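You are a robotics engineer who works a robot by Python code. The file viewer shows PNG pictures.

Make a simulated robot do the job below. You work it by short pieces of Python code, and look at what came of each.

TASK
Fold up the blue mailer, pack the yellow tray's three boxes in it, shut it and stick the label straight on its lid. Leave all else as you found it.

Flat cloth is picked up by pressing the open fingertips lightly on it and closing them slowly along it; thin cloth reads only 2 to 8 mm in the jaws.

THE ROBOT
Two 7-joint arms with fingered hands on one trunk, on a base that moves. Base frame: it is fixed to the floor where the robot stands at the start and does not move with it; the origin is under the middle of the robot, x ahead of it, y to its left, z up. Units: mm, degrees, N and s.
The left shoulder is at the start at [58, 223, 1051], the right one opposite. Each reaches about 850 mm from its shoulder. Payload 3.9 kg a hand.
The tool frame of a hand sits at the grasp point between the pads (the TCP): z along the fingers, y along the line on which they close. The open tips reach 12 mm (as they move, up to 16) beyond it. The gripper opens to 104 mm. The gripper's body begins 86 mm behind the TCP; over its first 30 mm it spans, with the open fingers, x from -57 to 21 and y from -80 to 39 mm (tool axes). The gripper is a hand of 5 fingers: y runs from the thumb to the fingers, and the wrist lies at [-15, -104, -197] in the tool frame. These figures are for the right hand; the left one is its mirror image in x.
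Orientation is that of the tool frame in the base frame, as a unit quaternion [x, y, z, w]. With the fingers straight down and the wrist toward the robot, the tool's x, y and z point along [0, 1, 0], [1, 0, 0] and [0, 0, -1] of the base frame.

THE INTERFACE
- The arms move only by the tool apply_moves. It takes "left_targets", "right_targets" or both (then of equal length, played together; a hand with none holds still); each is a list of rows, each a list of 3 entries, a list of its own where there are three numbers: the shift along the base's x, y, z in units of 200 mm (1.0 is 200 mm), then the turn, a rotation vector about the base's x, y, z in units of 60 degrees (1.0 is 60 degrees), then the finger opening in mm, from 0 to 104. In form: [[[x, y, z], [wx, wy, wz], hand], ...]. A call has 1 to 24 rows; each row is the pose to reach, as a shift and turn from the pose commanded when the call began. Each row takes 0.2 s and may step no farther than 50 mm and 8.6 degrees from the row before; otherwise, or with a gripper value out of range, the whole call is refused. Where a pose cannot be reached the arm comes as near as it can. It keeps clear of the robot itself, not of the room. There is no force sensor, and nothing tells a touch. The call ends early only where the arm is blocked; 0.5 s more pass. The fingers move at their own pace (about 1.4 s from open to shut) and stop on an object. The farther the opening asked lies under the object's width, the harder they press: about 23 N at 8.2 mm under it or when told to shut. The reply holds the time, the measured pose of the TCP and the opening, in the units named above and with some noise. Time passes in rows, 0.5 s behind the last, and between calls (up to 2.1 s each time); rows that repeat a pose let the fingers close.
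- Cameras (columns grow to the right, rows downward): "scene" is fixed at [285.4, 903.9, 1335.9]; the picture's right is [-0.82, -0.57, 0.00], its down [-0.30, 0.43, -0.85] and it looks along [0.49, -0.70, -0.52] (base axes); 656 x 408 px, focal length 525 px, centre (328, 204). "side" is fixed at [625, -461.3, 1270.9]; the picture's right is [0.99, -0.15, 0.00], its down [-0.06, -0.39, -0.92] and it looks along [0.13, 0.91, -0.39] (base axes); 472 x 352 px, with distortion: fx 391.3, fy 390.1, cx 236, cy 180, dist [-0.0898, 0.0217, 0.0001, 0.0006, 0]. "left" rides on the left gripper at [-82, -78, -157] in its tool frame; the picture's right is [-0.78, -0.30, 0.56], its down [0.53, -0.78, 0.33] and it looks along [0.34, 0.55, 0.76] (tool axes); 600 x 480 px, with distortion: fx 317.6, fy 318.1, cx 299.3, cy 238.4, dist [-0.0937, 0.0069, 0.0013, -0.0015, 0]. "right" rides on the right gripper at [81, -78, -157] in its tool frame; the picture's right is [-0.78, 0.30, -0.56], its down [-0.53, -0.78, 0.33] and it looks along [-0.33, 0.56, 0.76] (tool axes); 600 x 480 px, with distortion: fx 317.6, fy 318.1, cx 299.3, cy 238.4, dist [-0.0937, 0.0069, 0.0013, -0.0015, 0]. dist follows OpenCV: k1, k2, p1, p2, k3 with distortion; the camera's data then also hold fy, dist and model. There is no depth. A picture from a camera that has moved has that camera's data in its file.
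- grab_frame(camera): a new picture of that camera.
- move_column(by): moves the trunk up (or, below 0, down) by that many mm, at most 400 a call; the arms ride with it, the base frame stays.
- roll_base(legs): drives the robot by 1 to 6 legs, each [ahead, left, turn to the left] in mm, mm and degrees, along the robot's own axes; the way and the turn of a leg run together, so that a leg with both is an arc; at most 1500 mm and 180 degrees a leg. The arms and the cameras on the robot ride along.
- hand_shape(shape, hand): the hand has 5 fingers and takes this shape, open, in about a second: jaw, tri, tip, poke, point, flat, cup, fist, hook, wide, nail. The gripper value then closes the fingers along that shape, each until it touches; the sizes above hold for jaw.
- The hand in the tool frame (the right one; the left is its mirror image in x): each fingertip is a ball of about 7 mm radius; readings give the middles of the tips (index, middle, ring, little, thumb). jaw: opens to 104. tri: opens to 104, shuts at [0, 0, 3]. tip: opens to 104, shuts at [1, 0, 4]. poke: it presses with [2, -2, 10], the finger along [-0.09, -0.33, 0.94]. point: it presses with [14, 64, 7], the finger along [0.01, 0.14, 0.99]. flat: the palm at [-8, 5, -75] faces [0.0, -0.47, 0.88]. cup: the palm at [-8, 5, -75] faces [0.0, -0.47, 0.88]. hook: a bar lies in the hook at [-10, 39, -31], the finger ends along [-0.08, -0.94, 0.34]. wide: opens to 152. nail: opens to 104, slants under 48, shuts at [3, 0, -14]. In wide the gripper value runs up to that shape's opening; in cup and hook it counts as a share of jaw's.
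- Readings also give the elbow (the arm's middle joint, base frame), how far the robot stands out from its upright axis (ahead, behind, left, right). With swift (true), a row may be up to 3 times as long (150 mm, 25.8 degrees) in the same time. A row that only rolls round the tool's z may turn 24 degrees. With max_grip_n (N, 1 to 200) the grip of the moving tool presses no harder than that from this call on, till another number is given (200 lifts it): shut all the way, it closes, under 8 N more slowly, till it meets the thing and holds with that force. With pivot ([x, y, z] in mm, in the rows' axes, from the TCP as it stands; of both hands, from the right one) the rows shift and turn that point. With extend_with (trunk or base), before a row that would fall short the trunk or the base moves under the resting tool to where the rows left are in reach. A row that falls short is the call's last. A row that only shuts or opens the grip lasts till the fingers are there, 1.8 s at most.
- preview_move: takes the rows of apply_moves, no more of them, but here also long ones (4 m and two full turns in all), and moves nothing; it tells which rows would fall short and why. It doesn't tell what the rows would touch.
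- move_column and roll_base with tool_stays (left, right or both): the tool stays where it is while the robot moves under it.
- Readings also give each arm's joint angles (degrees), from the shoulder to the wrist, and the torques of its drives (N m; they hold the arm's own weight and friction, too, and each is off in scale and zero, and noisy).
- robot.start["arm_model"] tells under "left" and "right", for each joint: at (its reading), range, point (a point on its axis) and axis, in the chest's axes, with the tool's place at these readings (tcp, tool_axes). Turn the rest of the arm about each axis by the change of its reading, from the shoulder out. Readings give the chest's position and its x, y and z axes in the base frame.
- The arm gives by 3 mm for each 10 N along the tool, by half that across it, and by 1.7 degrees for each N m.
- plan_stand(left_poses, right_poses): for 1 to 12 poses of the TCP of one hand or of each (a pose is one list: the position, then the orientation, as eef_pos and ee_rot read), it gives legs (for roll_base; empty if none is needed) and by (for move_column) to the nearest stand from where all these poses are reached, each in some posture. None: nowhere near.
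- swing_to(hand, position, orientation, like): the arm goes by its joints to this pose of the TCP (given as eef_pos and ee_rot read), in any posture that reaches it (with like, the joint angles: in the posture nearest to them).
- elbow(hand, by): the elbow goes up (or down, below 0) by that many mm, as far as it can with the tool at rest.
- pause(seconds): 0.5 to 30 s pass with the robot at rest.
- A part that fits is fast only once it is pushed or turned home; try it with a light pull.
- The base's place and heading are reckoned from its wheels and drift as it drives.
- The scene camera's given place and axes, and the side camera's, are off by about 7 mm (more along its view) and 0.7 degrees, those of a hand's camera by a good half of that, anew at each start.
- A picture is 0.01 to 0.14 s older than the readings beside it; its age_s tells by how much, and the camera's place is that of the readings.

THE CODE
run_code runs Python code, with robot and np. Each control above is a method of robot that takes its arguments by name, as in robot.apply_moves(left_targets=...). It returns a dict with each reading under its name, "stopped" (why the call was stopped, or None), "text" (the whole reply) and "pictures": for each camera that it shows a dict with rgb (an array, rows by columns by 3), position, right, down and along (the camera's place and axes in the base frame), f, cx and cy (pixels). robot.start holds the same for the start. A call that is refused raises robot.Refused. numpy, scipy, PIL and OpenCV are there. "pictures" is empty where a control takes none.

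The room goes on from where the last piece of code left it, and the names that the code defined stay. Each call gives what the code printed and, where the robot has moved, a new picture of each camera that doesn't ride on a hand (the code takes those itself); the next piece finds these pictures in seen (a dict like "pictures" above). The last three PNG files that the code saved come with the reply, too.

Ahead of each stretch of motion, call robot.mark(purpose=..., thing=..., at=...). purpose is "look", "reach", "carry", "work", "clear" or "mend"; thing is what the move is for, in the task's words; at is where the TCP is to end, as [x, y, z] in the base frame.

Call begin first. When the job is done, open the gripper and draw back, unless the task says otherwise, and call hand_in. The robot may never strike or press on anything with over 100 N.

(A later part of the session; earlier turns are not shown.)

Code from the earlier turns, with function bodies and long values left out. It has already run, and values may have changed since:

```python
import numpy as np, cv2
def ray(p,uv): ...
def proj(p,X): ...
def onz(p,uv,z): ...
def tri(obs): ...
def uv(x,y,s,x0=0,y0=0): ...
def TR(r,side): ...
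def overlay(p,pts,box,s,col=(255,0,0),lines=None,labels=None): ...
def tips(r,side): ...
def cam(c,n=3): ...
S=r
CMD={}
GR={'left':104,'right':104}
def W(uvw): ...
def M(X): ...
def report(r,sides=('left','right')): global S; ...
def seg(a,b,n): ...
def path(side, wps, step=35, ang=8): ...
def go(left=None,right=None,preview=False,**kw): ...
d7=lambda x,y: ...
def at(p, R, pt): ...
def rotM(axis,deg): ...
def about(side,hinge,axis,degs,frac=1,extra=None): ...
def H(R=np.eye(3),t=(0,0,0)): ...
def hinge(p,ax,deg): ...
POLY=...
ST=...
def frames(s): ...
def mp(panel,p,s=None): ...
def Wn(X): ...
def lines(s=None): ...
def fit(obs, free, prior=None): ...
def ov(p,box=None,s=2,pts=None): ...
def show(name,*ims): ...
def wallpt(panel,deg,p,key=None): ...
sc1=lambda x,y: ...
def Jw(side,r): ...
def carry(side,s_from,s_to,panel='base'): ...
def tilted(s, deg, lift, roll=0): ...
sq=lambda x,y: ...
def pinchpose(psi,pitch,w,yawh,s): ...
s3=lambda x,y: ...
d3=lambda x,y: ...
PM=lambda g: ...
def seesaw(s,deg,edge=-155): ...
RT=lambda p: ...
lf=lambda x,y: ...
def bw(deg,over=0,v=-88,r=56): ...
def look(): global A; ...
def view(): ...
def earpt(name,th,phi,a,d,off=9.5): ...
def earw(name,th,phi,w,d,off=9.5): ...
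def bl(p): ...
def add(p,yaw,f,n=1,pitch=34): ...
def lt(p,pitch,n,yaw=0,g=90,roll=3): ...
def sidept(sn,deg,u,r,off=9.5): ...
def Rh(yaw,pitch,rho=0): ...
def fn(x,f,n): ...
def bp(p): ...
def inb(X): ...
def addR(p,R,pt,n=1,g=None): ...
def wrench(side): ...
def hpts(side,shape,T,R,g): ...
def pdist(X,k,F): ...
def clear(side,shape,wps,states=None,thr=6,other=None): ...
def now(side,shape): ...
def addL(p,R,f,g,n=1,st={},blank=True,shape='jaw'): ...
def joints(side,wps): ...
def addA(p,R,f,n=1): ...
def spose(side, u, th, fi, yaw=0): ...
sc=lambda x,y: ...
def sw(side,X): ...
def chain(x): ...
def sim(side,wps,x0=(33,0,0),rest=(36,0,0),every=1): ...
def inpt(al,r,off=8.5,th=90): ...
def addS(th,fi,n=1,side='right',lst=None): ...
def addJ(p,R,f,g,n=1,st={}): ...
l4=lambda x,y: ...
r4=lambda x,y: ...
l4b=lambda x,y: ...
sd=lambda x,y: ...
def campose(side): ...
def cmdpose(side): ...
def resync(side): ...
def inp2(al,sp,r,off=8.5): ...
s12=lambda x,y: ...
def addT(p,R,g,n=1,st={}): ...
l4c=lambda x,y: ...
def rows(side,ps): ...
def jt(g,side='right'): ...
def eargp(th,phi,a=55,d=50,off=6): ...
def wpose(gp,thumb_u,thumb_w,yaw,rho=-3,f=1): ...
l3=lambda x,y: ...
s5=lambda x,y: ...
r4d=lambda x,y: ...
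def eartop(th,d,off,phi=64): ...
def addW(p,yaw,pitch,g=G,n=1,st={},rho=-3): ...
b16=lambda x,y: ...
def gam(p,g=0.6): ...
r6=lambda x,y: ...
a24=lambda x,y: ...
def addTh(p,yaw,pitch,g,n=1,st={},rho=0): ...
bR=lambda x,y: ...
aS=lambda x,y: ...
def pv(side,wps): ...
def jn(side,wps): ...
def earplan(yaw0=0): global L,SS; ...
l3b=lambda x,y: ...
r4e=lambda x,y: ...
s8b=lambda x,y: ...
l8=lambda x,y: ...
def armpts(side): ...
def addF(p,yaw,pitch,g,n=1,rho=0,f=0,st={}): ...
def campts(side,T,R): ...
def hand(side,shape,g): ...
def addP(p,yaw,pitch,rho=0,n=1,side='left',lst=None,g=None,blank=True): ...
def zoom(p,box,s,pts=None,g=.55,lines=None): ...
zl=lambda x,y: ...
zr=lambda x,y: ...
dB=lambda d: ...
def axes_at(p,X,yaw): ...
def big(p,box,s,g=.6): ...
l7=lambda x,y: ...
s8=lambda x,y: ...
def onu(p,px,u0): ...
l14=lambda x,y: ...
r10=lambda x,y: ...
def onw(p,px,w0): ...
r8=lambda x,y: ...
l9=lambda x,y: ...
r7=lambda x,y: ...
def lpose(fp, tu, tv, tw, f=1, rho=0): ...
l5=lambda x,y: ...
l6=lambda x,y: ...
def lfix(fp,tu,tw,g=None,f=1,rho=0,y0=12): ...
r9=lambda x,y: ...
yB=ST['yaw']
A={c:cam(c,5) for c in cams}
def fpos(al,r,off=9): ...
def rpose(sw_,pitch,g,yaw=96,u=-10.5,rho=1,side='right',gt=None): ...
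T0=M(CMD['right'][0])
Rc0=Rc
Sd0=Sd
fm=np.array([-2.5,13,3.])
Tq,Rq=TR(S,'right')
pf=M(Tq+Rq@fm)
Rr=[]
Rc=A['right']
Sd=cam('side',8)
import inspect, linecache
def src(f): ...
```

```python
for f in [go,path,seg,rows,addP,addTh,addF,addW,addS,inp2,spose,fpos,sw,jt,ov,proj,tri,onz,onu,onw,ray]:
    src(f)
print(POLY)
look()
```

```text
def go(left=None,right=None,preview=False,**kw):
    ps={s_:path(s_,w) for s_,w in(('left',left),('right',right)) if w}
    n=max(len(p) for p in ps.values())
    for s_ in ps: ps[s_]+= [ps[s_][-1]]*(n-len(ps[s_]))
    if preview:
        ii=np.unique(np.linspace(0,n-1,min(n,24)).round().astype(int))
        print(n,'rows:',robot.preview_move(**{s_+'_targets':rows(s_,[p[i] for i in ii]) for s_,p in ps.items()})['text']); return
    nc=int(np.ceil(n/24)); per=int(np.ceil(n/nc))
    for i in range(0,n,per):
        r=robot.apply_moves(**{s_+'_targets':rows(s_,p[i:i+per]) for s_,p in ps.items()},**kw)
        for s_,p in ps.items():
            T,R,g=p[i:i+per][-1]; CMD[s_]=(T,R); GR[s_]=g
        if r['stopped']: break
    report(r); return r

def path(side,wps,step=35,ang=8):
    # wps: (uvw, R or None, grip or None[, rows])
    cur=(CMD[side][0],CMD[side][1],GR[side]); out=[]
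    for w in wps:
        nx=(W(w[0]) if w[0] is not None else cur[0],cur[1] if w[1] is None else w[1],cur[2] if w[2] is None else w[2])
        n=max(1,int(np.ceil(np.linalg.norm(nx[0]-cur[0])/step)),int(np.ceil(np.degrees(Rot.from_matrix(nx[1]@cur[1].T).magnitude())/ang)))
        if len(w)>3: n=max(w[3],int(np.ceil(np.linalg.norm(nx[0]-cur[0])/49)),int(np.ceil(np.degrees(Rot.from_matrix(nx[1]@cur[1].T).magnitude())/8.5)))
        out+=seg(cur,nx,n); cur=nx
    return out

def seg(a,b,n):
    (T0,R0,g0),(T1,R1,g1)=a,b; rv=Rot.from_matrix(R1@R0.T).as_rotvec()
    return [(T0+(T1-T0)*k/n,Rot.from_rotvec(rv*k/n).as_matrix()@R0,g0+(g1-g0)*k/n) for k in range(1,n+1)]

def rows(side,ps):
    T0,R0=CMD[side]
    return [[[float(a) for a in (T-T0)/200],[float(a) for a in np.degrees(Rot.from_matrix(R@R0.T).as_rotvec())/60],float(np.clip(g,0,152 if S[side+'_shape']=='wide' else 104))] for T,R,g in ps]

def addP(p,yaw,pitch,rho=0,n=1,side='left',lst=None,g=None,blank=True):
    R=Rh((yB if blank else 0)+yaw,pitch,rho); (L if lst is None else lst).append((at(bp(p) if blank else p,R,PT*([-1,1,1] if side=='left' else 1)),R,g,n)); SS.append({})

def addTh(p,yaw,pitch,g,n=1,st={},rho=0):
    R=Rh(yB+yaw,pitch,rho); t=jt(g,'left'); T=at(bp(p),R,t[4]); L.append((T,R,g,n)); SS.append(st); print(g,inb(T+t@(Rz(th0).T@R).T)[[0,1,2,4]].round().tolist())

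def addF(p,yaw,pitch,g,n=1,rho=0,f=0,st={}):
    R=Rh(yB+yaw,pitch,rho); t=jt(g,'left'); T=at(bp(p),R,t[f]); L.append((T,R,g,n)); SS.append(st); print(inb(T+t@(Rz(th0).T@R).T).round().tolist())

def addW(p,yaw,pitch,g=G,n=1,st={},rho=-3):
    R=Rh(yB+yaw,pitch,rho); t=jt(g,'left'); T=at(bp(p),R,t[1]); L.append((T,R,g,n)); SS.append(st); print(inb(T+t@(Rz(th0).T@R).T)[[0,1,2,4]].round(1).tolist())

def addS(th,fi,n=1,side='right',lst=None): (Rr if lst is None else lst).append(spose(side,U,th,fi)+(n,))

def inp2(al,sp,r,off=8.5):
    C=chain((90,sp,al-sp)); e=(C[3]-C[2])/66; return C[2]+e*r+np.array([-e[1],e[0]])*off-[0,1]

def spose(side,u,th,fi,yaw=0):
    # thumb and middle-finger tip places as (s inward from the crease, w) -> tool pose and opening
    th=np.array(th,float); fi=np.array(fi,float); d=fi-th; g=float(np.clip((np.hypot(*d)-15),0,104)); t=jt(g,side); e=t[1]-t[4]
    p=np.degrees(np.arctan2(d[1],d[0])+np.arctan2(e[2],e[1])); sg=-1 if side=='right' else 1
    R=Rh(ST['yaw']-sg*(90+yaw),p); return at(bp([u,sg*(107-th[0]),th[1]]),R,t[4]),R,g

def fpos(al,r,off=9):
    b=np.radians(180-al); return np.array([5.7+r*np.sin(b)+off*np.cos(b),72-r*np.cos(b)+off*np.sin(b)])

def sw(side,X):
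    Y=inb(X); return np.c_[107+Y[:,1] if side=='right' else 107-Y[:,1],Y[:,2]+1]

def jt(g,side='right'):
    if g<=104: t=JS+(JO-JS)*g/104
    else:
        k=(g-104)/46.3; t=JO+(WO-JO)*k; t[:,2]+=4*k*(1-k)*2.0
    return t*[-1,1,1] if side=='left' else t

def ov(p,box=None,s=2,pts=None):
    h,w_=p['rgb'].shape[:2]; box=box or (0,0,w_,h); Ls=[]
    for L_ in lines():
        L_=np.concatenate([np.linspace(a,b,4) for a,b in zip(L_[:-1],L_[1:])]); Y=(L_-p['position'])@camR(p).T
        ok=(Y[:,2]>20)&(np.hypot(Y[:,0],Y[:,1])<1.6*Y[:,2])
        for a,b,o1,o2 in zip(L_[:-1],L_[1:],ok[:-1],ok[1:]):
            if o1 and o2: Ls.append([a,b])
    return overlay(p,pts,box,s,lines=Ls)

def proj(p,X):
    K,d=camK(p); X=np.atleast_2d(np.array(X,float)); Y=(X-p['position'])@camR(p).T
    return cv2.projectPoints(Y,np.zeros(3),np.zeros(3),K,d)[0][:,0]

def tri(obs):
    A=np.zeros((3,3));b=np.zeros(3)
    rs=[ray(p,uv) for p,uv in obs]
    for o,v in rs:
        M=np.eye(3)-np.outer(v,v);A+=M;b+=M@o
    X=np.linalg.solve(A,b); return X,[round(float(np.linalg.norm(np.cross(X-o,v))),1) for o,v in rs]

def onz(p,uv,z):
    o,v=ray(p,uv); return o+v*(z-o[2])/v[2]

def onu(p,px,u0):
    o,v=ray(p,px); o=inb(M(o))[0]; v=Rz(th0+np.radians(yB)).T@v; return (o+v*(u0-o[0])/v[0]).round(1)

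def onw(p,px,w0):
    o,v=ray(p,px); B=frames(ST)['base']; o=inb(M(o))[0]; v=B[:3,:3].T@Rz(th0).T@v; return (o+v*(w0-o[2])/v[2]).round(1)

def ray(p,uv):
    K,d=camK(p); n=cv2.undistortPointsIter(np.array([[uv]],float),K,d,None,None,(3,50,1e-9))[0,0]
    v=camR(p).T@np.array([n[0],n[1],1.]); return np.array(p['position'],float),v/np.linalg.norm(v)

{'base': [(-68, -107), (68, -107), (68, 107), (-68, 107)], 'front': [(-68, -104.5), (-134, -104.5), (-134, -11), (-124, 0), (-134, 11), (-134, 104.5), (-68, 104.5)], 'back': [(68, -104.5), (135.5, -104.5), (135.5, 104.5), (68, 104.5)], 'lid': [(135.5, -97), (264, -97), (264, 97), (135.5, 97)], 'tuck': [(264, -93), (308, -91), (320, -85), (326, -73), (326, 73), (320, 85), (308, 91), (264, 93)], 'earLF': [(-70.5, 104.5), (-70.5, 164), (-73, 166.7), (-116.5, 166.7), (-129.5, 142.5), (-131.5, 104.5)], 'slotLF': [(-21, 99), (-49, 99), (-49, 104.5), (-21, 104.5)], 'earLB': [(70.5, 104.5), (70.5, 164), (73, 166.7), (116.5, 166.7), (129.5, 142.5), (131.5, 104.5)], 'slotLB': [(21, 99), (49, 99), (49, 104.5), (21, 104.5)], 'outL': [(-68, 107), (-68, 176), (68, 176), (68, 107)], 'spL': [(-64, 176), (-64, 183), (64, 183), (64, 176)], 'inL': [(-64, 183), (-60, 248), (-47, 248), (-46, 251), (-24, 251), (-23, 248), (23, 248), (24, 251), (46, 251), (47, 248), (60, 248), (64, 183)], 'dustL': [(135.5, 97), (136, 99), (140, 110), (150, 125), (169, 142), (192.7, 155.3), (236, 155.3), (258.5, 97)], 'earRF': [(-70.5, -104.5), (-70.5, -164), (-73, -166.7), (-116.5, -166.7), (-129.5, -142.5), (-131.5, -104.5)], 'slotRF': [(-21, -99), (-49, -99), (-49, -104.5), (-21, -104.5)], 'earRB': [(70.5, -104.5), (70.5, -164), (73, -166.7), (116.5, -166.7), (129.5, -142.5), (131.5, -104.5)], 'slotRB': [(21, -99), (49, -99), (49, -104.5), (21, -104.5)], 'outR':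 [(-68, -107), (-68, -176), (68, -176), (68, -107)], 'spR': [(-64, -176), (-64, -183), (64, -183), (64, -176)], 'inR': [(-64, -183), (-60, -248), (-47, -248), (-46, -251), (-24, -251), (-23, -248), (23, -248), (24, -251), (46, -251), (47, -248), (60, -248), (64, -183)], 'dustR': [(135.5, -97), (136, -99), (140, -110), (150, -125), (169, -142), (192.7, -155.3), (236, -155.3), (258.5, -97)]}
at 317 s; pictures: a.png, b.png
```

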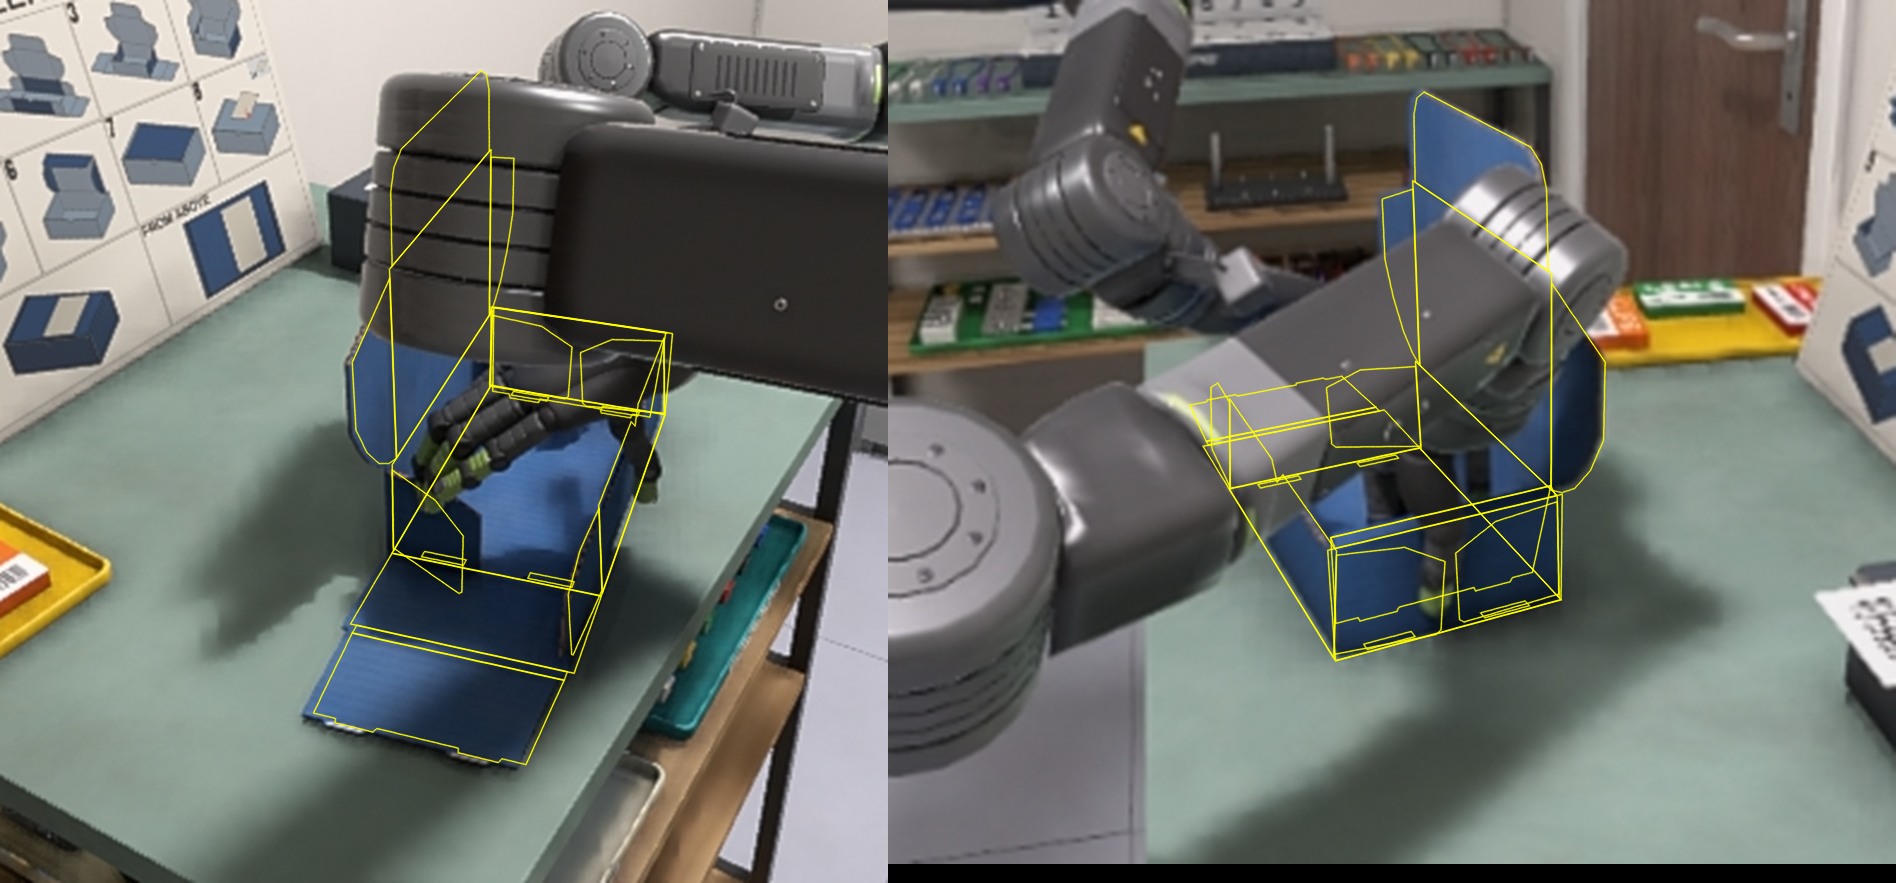

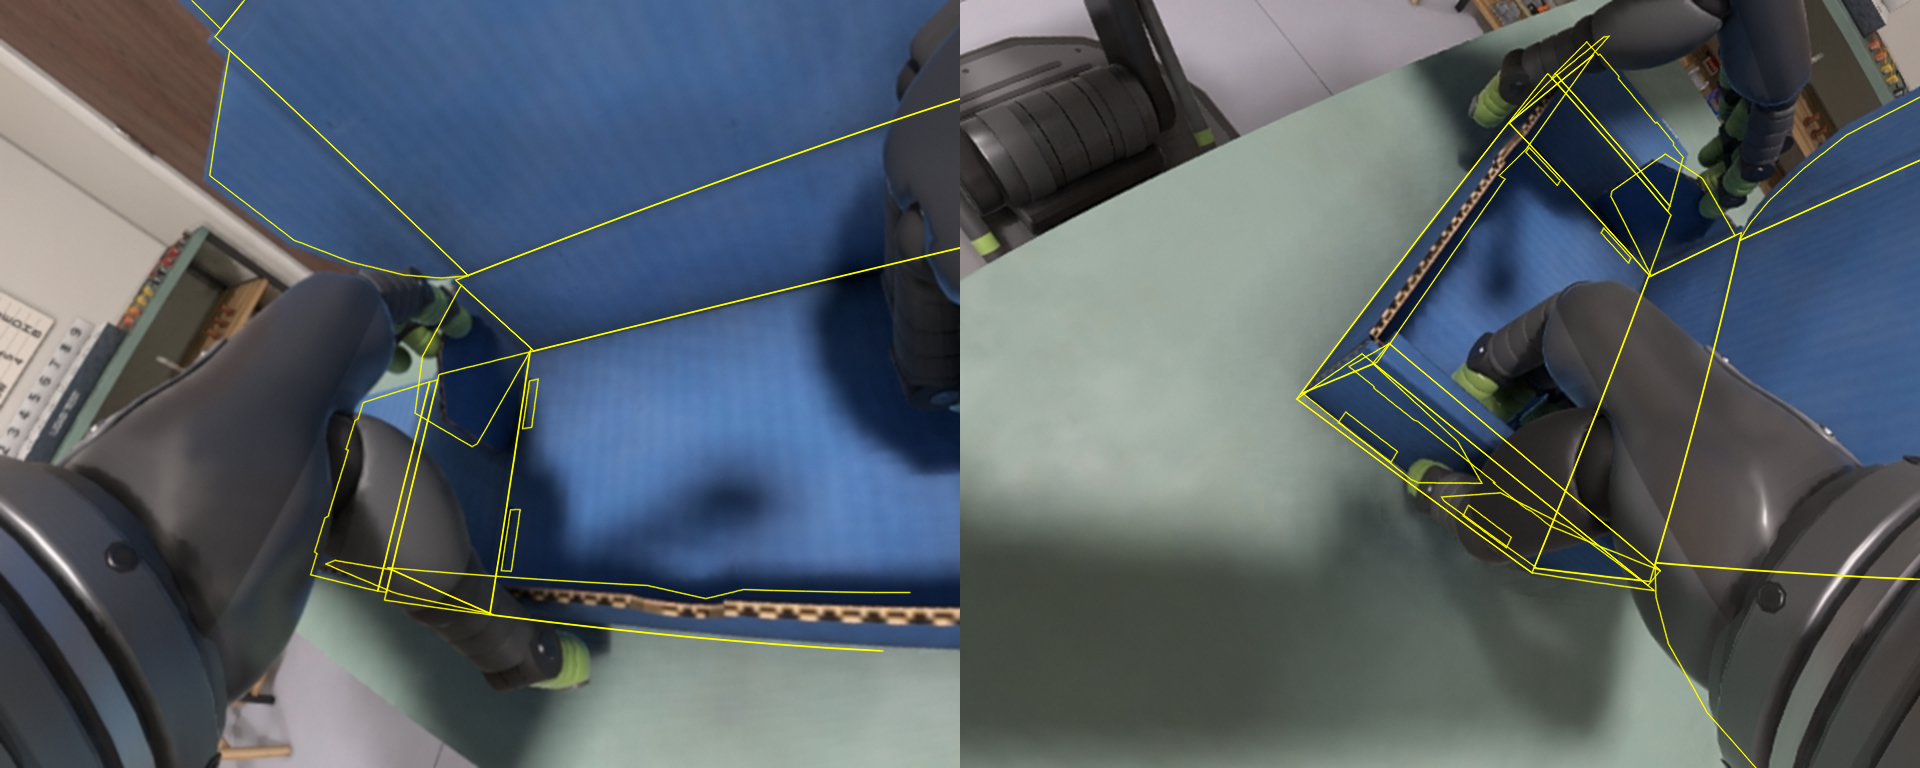

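```python
As=cam('side',8); Ar=cam('right',8)
show('c.png',big(As,(170,200,260,275),11,.5),big(Ar,(190,180,350,330),6,.5))
print(S['text'])
wrench('left');wrench('right')
```

```text
time_s: 317.5
left_eef_pos: [617.4, 355.8, 871.0]
left_ee_rot: [0.394, 0.914, 0.086, 0.037]
left_grip_width: 125.2
left_shape: wide
left_fingertips: [[-4.9, 68.7, -3.6], [11.5, 70.4, -1.2], [27.3, 70.5, -6.0], [43.2, 67.7, -26.3], [0.2, -69.7, -3.7]]
left_joint angles: [90.4, 6.7, -111.2, 104.9, 51.4, -106.8, 139.5]
left_joint torques: [17.37, -0.94, 5.89, 0.07, -0.37, -0.74, -0.17]
left_elbow: [509.6, 556.5, 1148.6]
right_eef_pos: [678.2, 186.9, 845.9]
right_ee_rot: [-0.2, 0.977, -0.075, 0.013]
right_grip_width: 12.9
right_shape: jaw
right_fingertips: [[6.4, 12.9, 2.7], [-9.2, 10.7, 1.0], [-27.6, 12.5, -1.5], [-41.9, 12.3, -12.1], [1.5, -6.8, 0.3]]
right_joint angles: [60.7, 30.5, -57.6, 78.1, 87.0, -88.0, -69.2]
right_joint torques: [5.47, 3.46, -1.41, 1.4, -1.05, 0.32, -0.09]
right_elbow: [490.8, -63.8, 1028.0]
right joints allow a turn about the tool's z of: [120.0, -110.0]
trunk travel left (down, up): [-286.0, 106.0]
robot x, y, heading: [184.6, 283.7, 4.7]
stands out: [580.0, 376.0, 308.0, 456.0]
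chest position: [165.4, 282.6, 1171.3]
chest axes: [[0.9957, 0.0838, -0.0407], [-0.0838, 0.9965, 0.0006], [0.0406, 0.0028, 0.9992]]
left rot [-0.02  0.04  0.15] M [-0.01  0.03  0.09] F [-3.  -8.6  3.3]
right rot [ 0.49 -0.61 -0.13] M [ 0.29 -0.36 -0.08] F [ 9.2 16.7 41.6]
at 317 s; pictures: c.png
```

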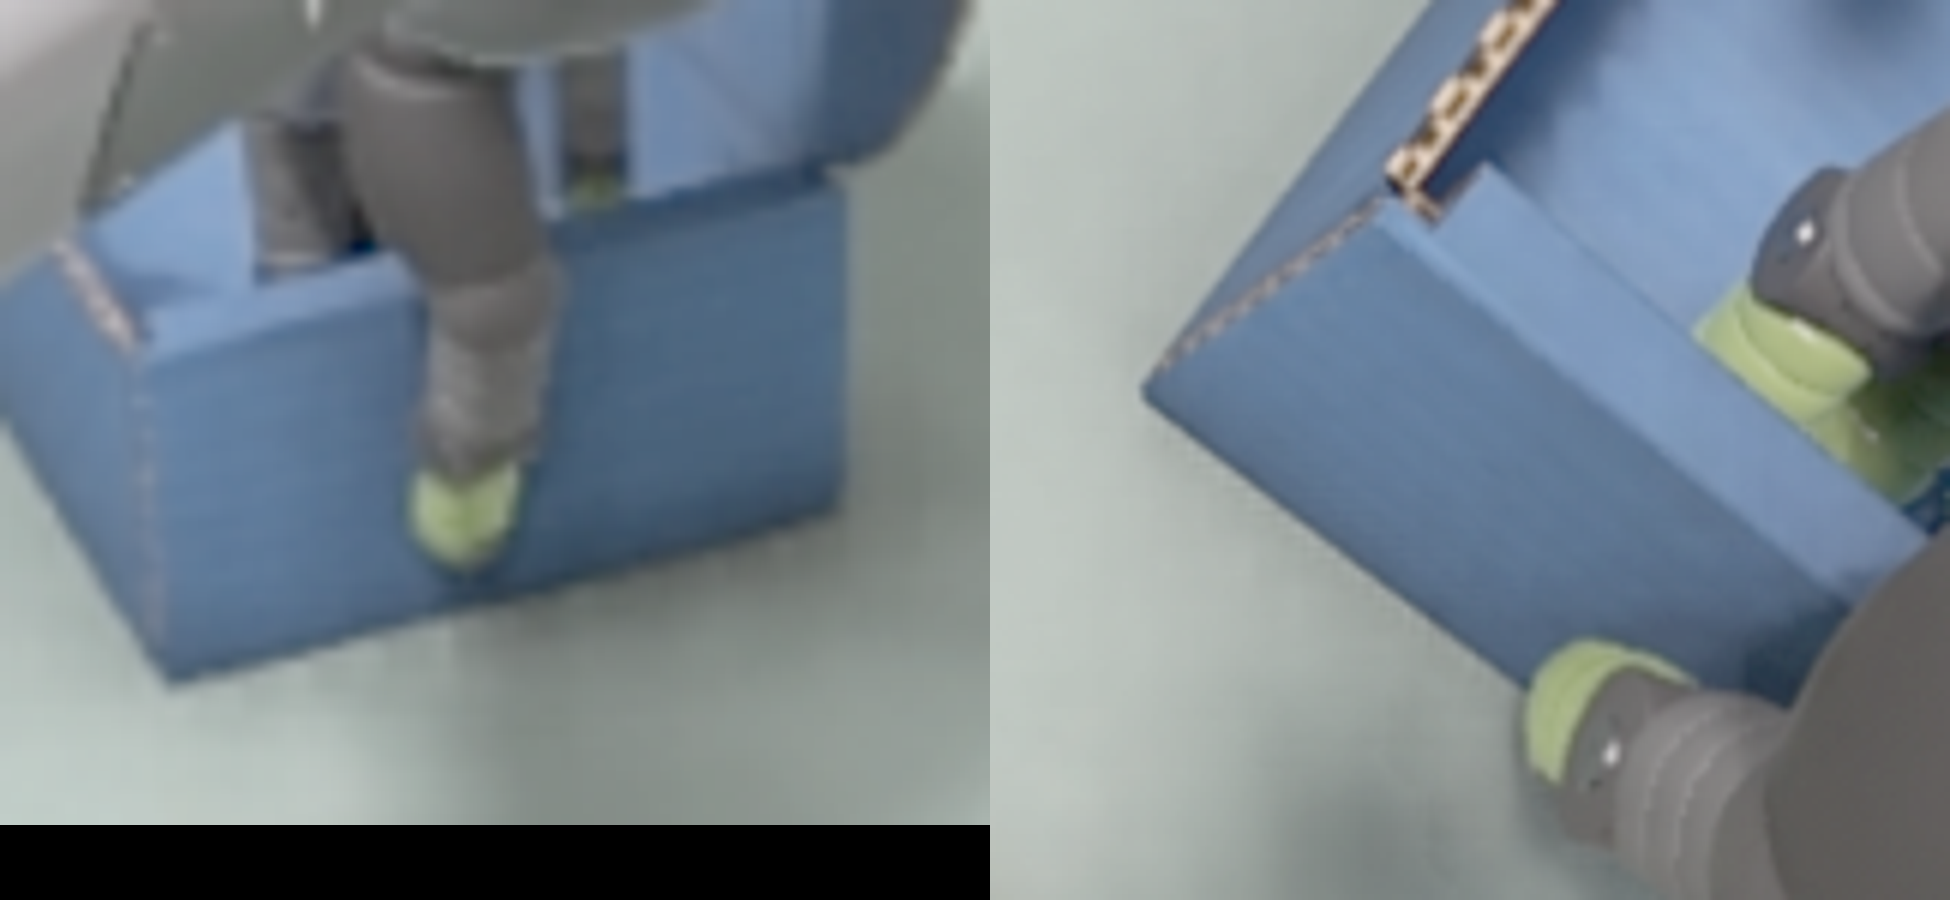

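```python
show('c.png',zoom(Ar,(240,190,290,240),18,g=.5))
print(inb(M(Ar['position'])), inb(M(As['position'])))
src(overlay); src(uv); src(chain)
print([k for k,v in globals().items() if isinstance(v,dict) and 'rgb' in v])
```

```text
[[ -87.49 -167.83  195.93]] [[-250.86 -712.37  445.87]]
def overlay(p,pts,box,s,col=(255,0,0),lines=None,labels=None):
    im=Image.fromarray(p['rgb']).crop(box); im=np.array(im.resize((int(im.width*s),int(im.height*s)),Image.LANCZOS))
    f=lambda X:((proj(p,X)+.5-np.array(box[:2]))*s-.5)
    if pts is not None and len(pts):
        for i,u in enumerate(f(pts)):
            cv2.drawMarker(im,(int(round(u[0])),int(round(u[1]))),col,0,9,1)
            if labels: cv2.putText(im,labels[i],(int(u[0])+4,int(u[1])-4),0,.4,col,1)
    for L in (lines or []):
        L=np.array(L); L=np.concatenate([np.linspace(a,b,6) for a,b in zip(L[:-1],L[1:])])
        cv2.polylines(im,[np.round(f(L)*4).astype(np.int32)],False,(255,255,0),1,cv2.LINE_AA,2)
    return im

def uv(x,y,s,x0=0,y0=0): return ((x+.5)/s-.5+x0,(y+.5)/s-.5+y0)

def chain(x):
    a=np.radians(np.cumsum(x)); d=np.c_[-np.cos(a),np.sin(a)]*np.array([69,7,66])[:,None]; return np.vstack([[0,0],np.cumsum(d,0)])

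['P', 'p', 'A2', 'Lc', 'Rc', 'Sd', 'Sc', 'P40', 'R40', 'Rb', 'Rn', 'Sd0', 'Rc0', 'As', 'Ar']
at 317 s; pictures: c.png
```

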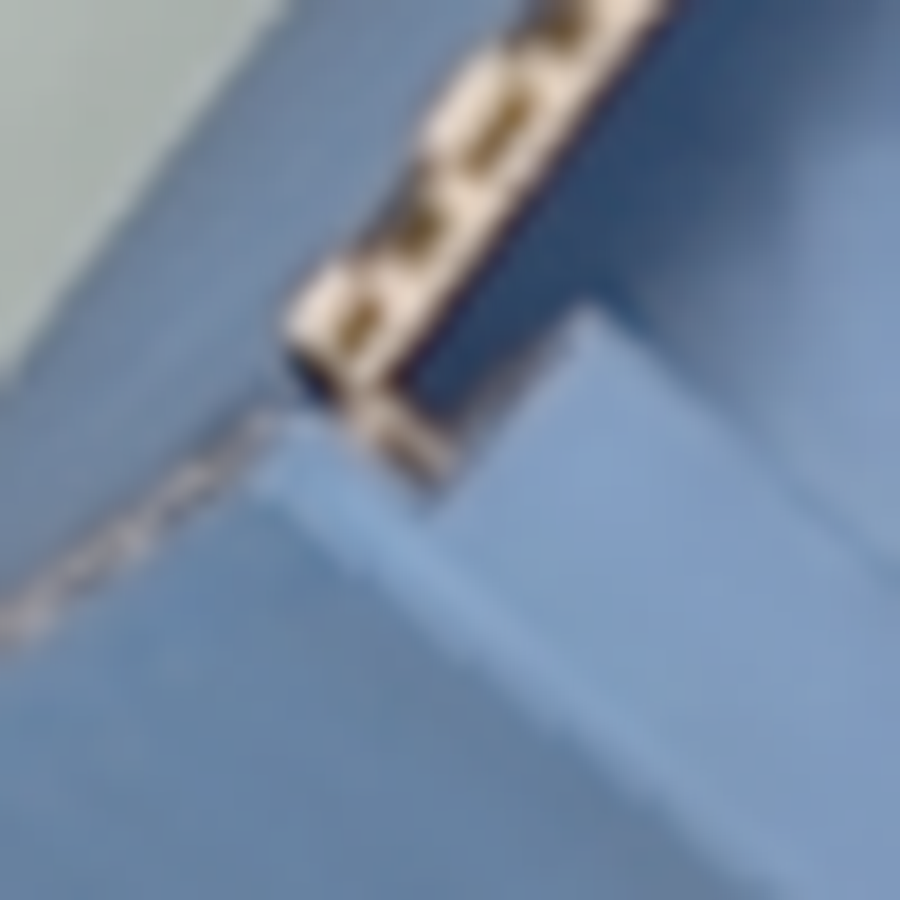

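```python
for k in ['P','A2','Lc','Rc','Sd','Sc','P40','R40','Rb','Rn','Sd0','Rc0']:
    p_=globals()[k]; print(k,p_['rgb'].shape,M(p_['position']).round())
show('c.png',big(Sd0,(170,205,255,250),11,.5),big(As,(170,205,255,250),11,.5))
show('d.png',big(Rc0,(190,160,350,330),6,.5),big(Ar,(190,160,350,330),6,.5))
```

```text
P (480, 600, 3) [-86. -89. 190.]
A2 (480, 600, 3) [-270.  -21.  117.]
Lc (480, 600, 3) [-217.  -17.  168.]
Rc (480, 600, 3) [ -62. -217.  196.]
Sd (352, 472, 3) [-105. -784.  446.]
Sc (408, 656, 3) [-330.  602.  508.]
P40 (480, 600, 3) [-200. -202.  239.]
R40 (480, 600, 3) [ -48. -253.  199.]
Rb (480, 600, 3) [ -58. -233.  176.]
Rn (480, 600, 3) [ -60. -232.  176.]
Sd0 (352, 472, 3) [-105. -784.  446.]
Rc0 (480, 600, 3) [ -62. -218.  185.]
at 317 s; pictures: c.png, d.png
```

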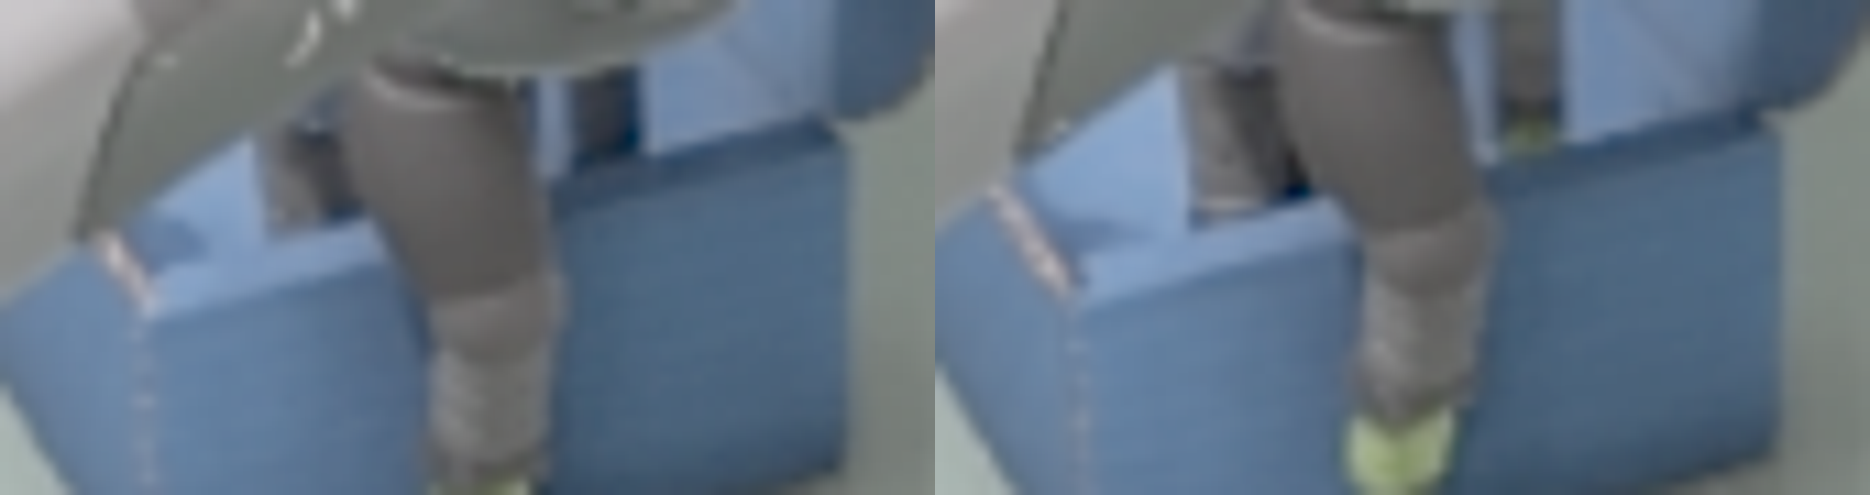

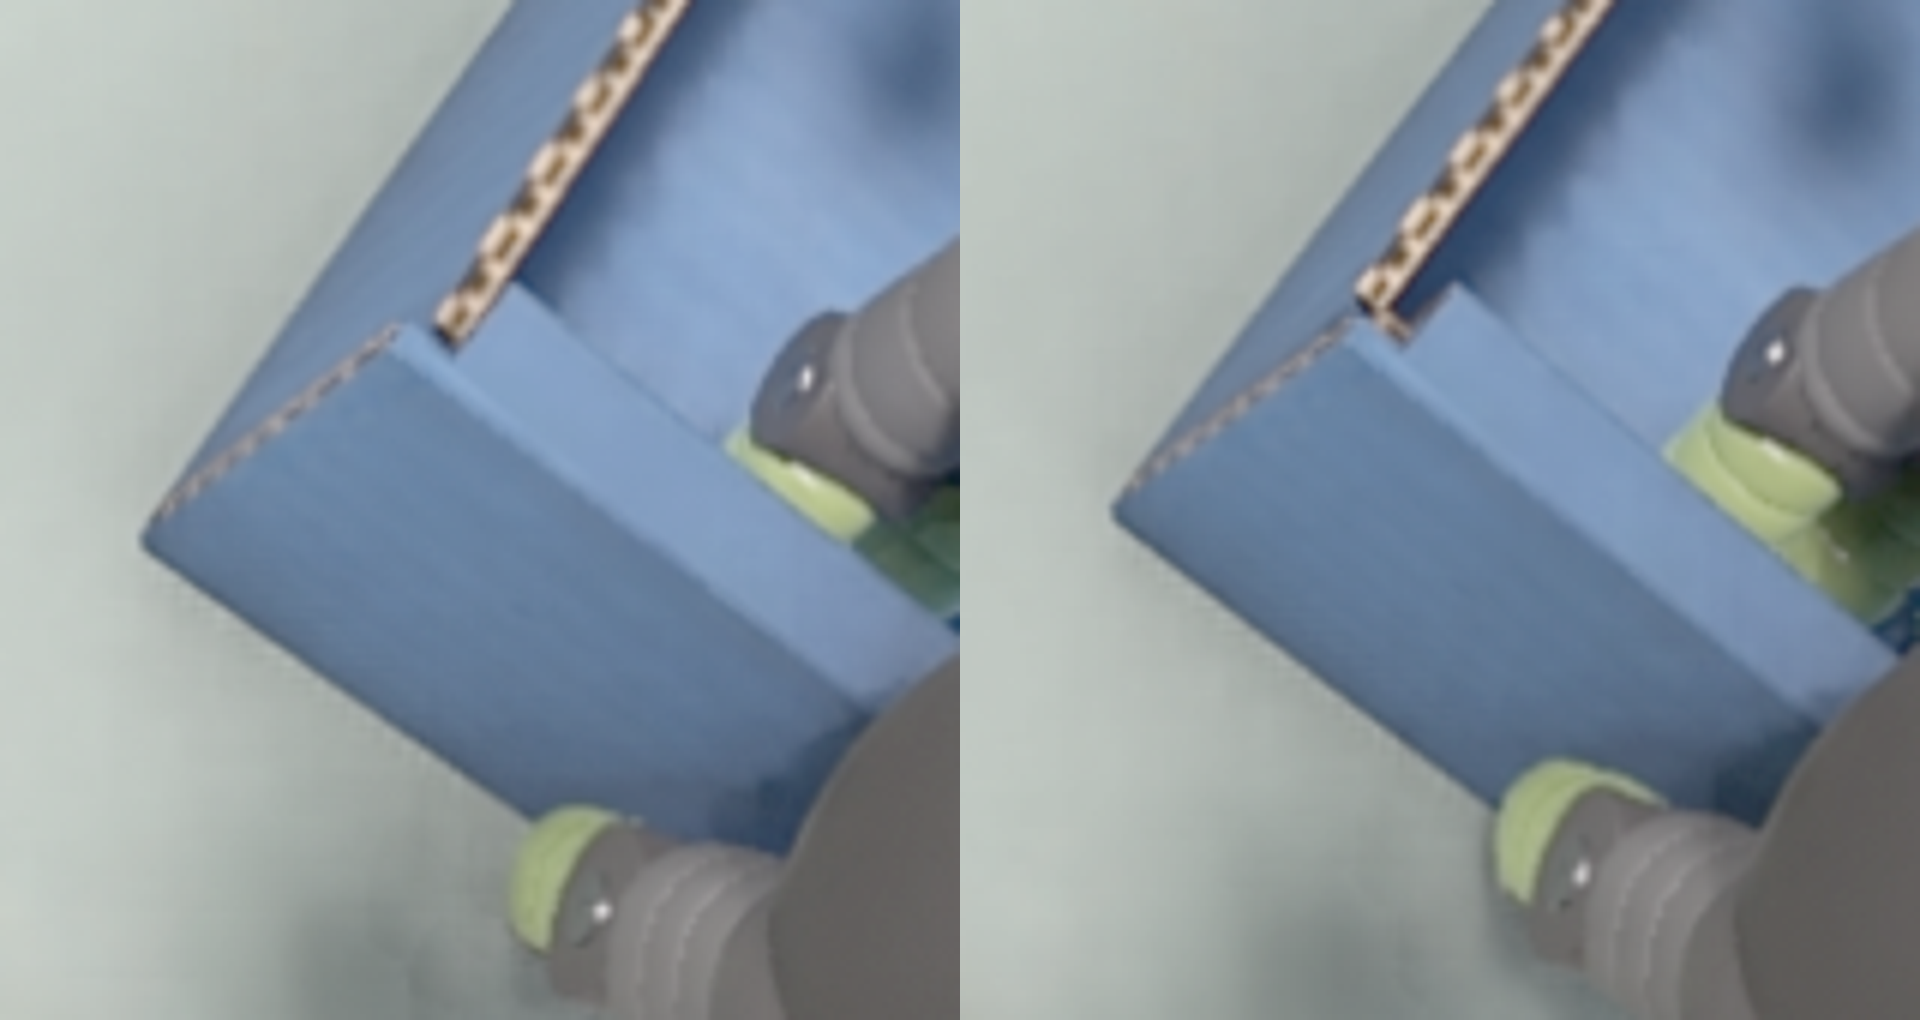

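```python
T0=M(CMD['right'][0]); print(T0, GR)
robot.mark(purpose='clear',thing='right wall of the blue mailer',at=W(T0+[1,4,12]).tolist())
go(right=[(T0+[0.5,1,7],None,0,1),(T0+[1,3,11],None,20,1),(T0+[1,4,12],None,38,1)])
As=cam('side',6); Ar=cam('right',6)
show('c.png',big(As,(170,200,260,275),11,.5),big(Ar,(190,150,370,330),5,.5))
wrench('left');wrench('right')
```

```text
[  -0.92 -140.58   10.77] {'left': 125.0, 'right': 0.0}
left tcp [-46.91  37.72  47.91] err [-1.43  0.01  0.58] 0.2deg g 125.1 q [  90.    7. -111.  105.   52. -107.  140.] tq [16.38, -0.22, 6.08, 0.41, -0.4, -0.55, -0.18]
   tips [[10.0, 74.1, 63.7], [-0.3, 88.3, 62.1], [-10.5, 101.5, 67.0], [-25.6, 109.9, 86.4], [-101.2, -5.2, 38.5]]
right tcp [   0.41 -135.44   22.81] err [0.34 1.14 0.04] 0.3deg g 24.3 q [ 61.  30. -58.  78.  87. -88. -68.] tq [16.0, 3.94, 5.03, 4.31, 0.33, 0.27, 0.14]
   tips [[-11.2, -120.4, 17.5], [4.2, -115.6, 18.9], [20.2, -109.7, 20.7], [34.0, -103.6, 31.2], [3.5, -147.7, 23.7]]
  >> right joints allow a turn about the tool's z of: [120.0, -110.0]
left rot [-0.02  0.04  0.15] M [-0.01  0.03  0.09] F [-9.2  0.4  1.3]
right rot [-0.14 -0.22 -0.04] M [-0.08 -0.13 -0.02] F [ 2.3  7.5 -0.4]
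at 320 s; pictures: scene, side, c.png
```

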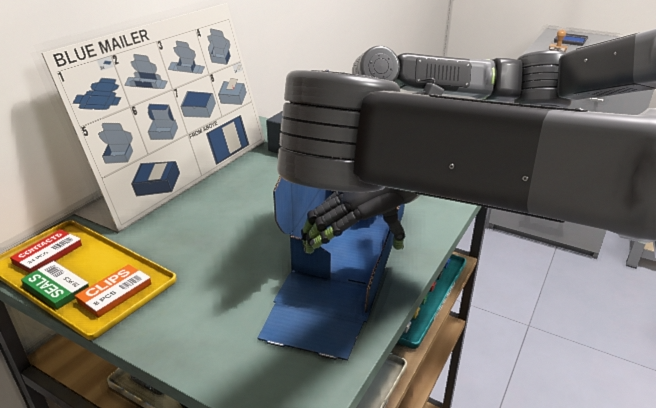

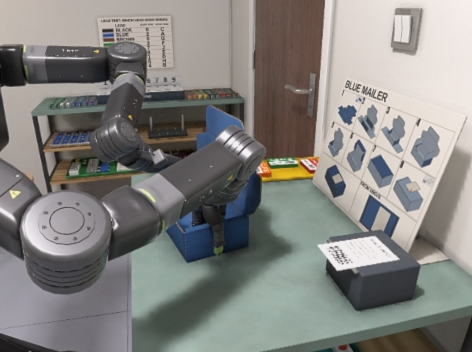

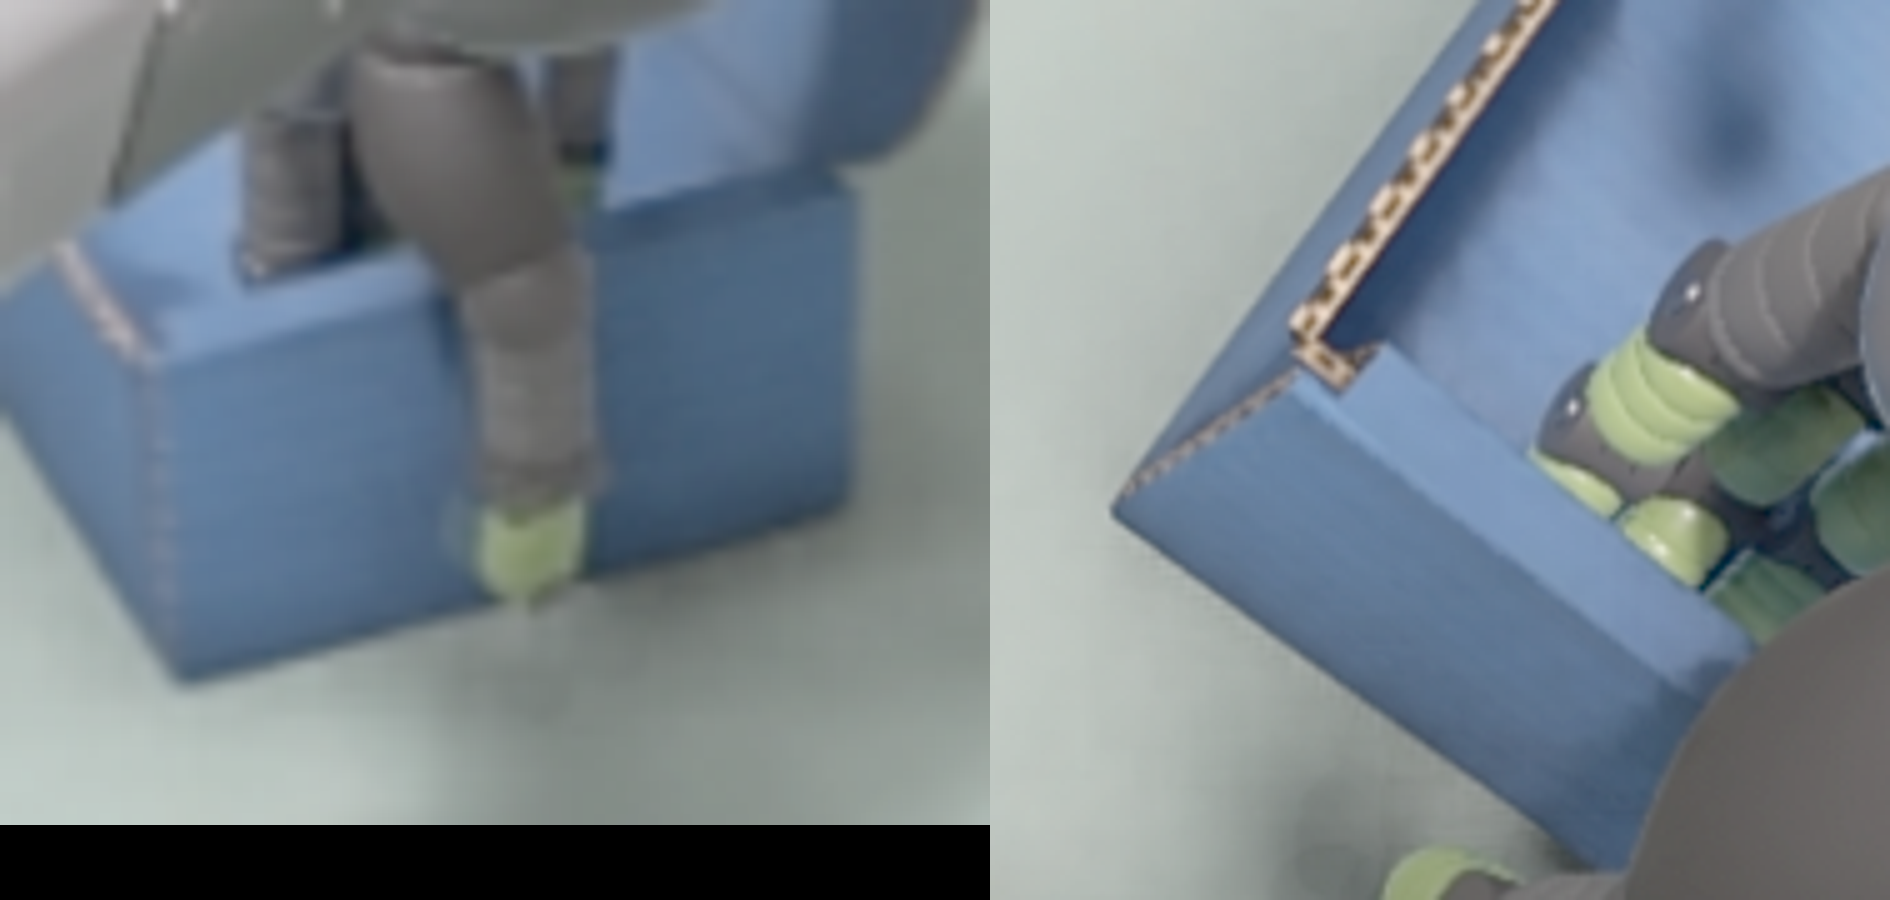

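```python
look()
Al=cam('left',6); Sc=cam('scene',6)
show('c.png',big(Al,(440,100,600,420),3,.45),big(Sc,(290,170,410,280),8,.45))
print(sw('right',M(tips(S,'right'))).round(1))
```

```text
[[22.7 18.5]
 [24.  19.9]
 [26.4 21.7]
 [29.4 32.2]
 [-7.2 24.7]]
at 320 s; pictures: a.png, b.png, c.png
```

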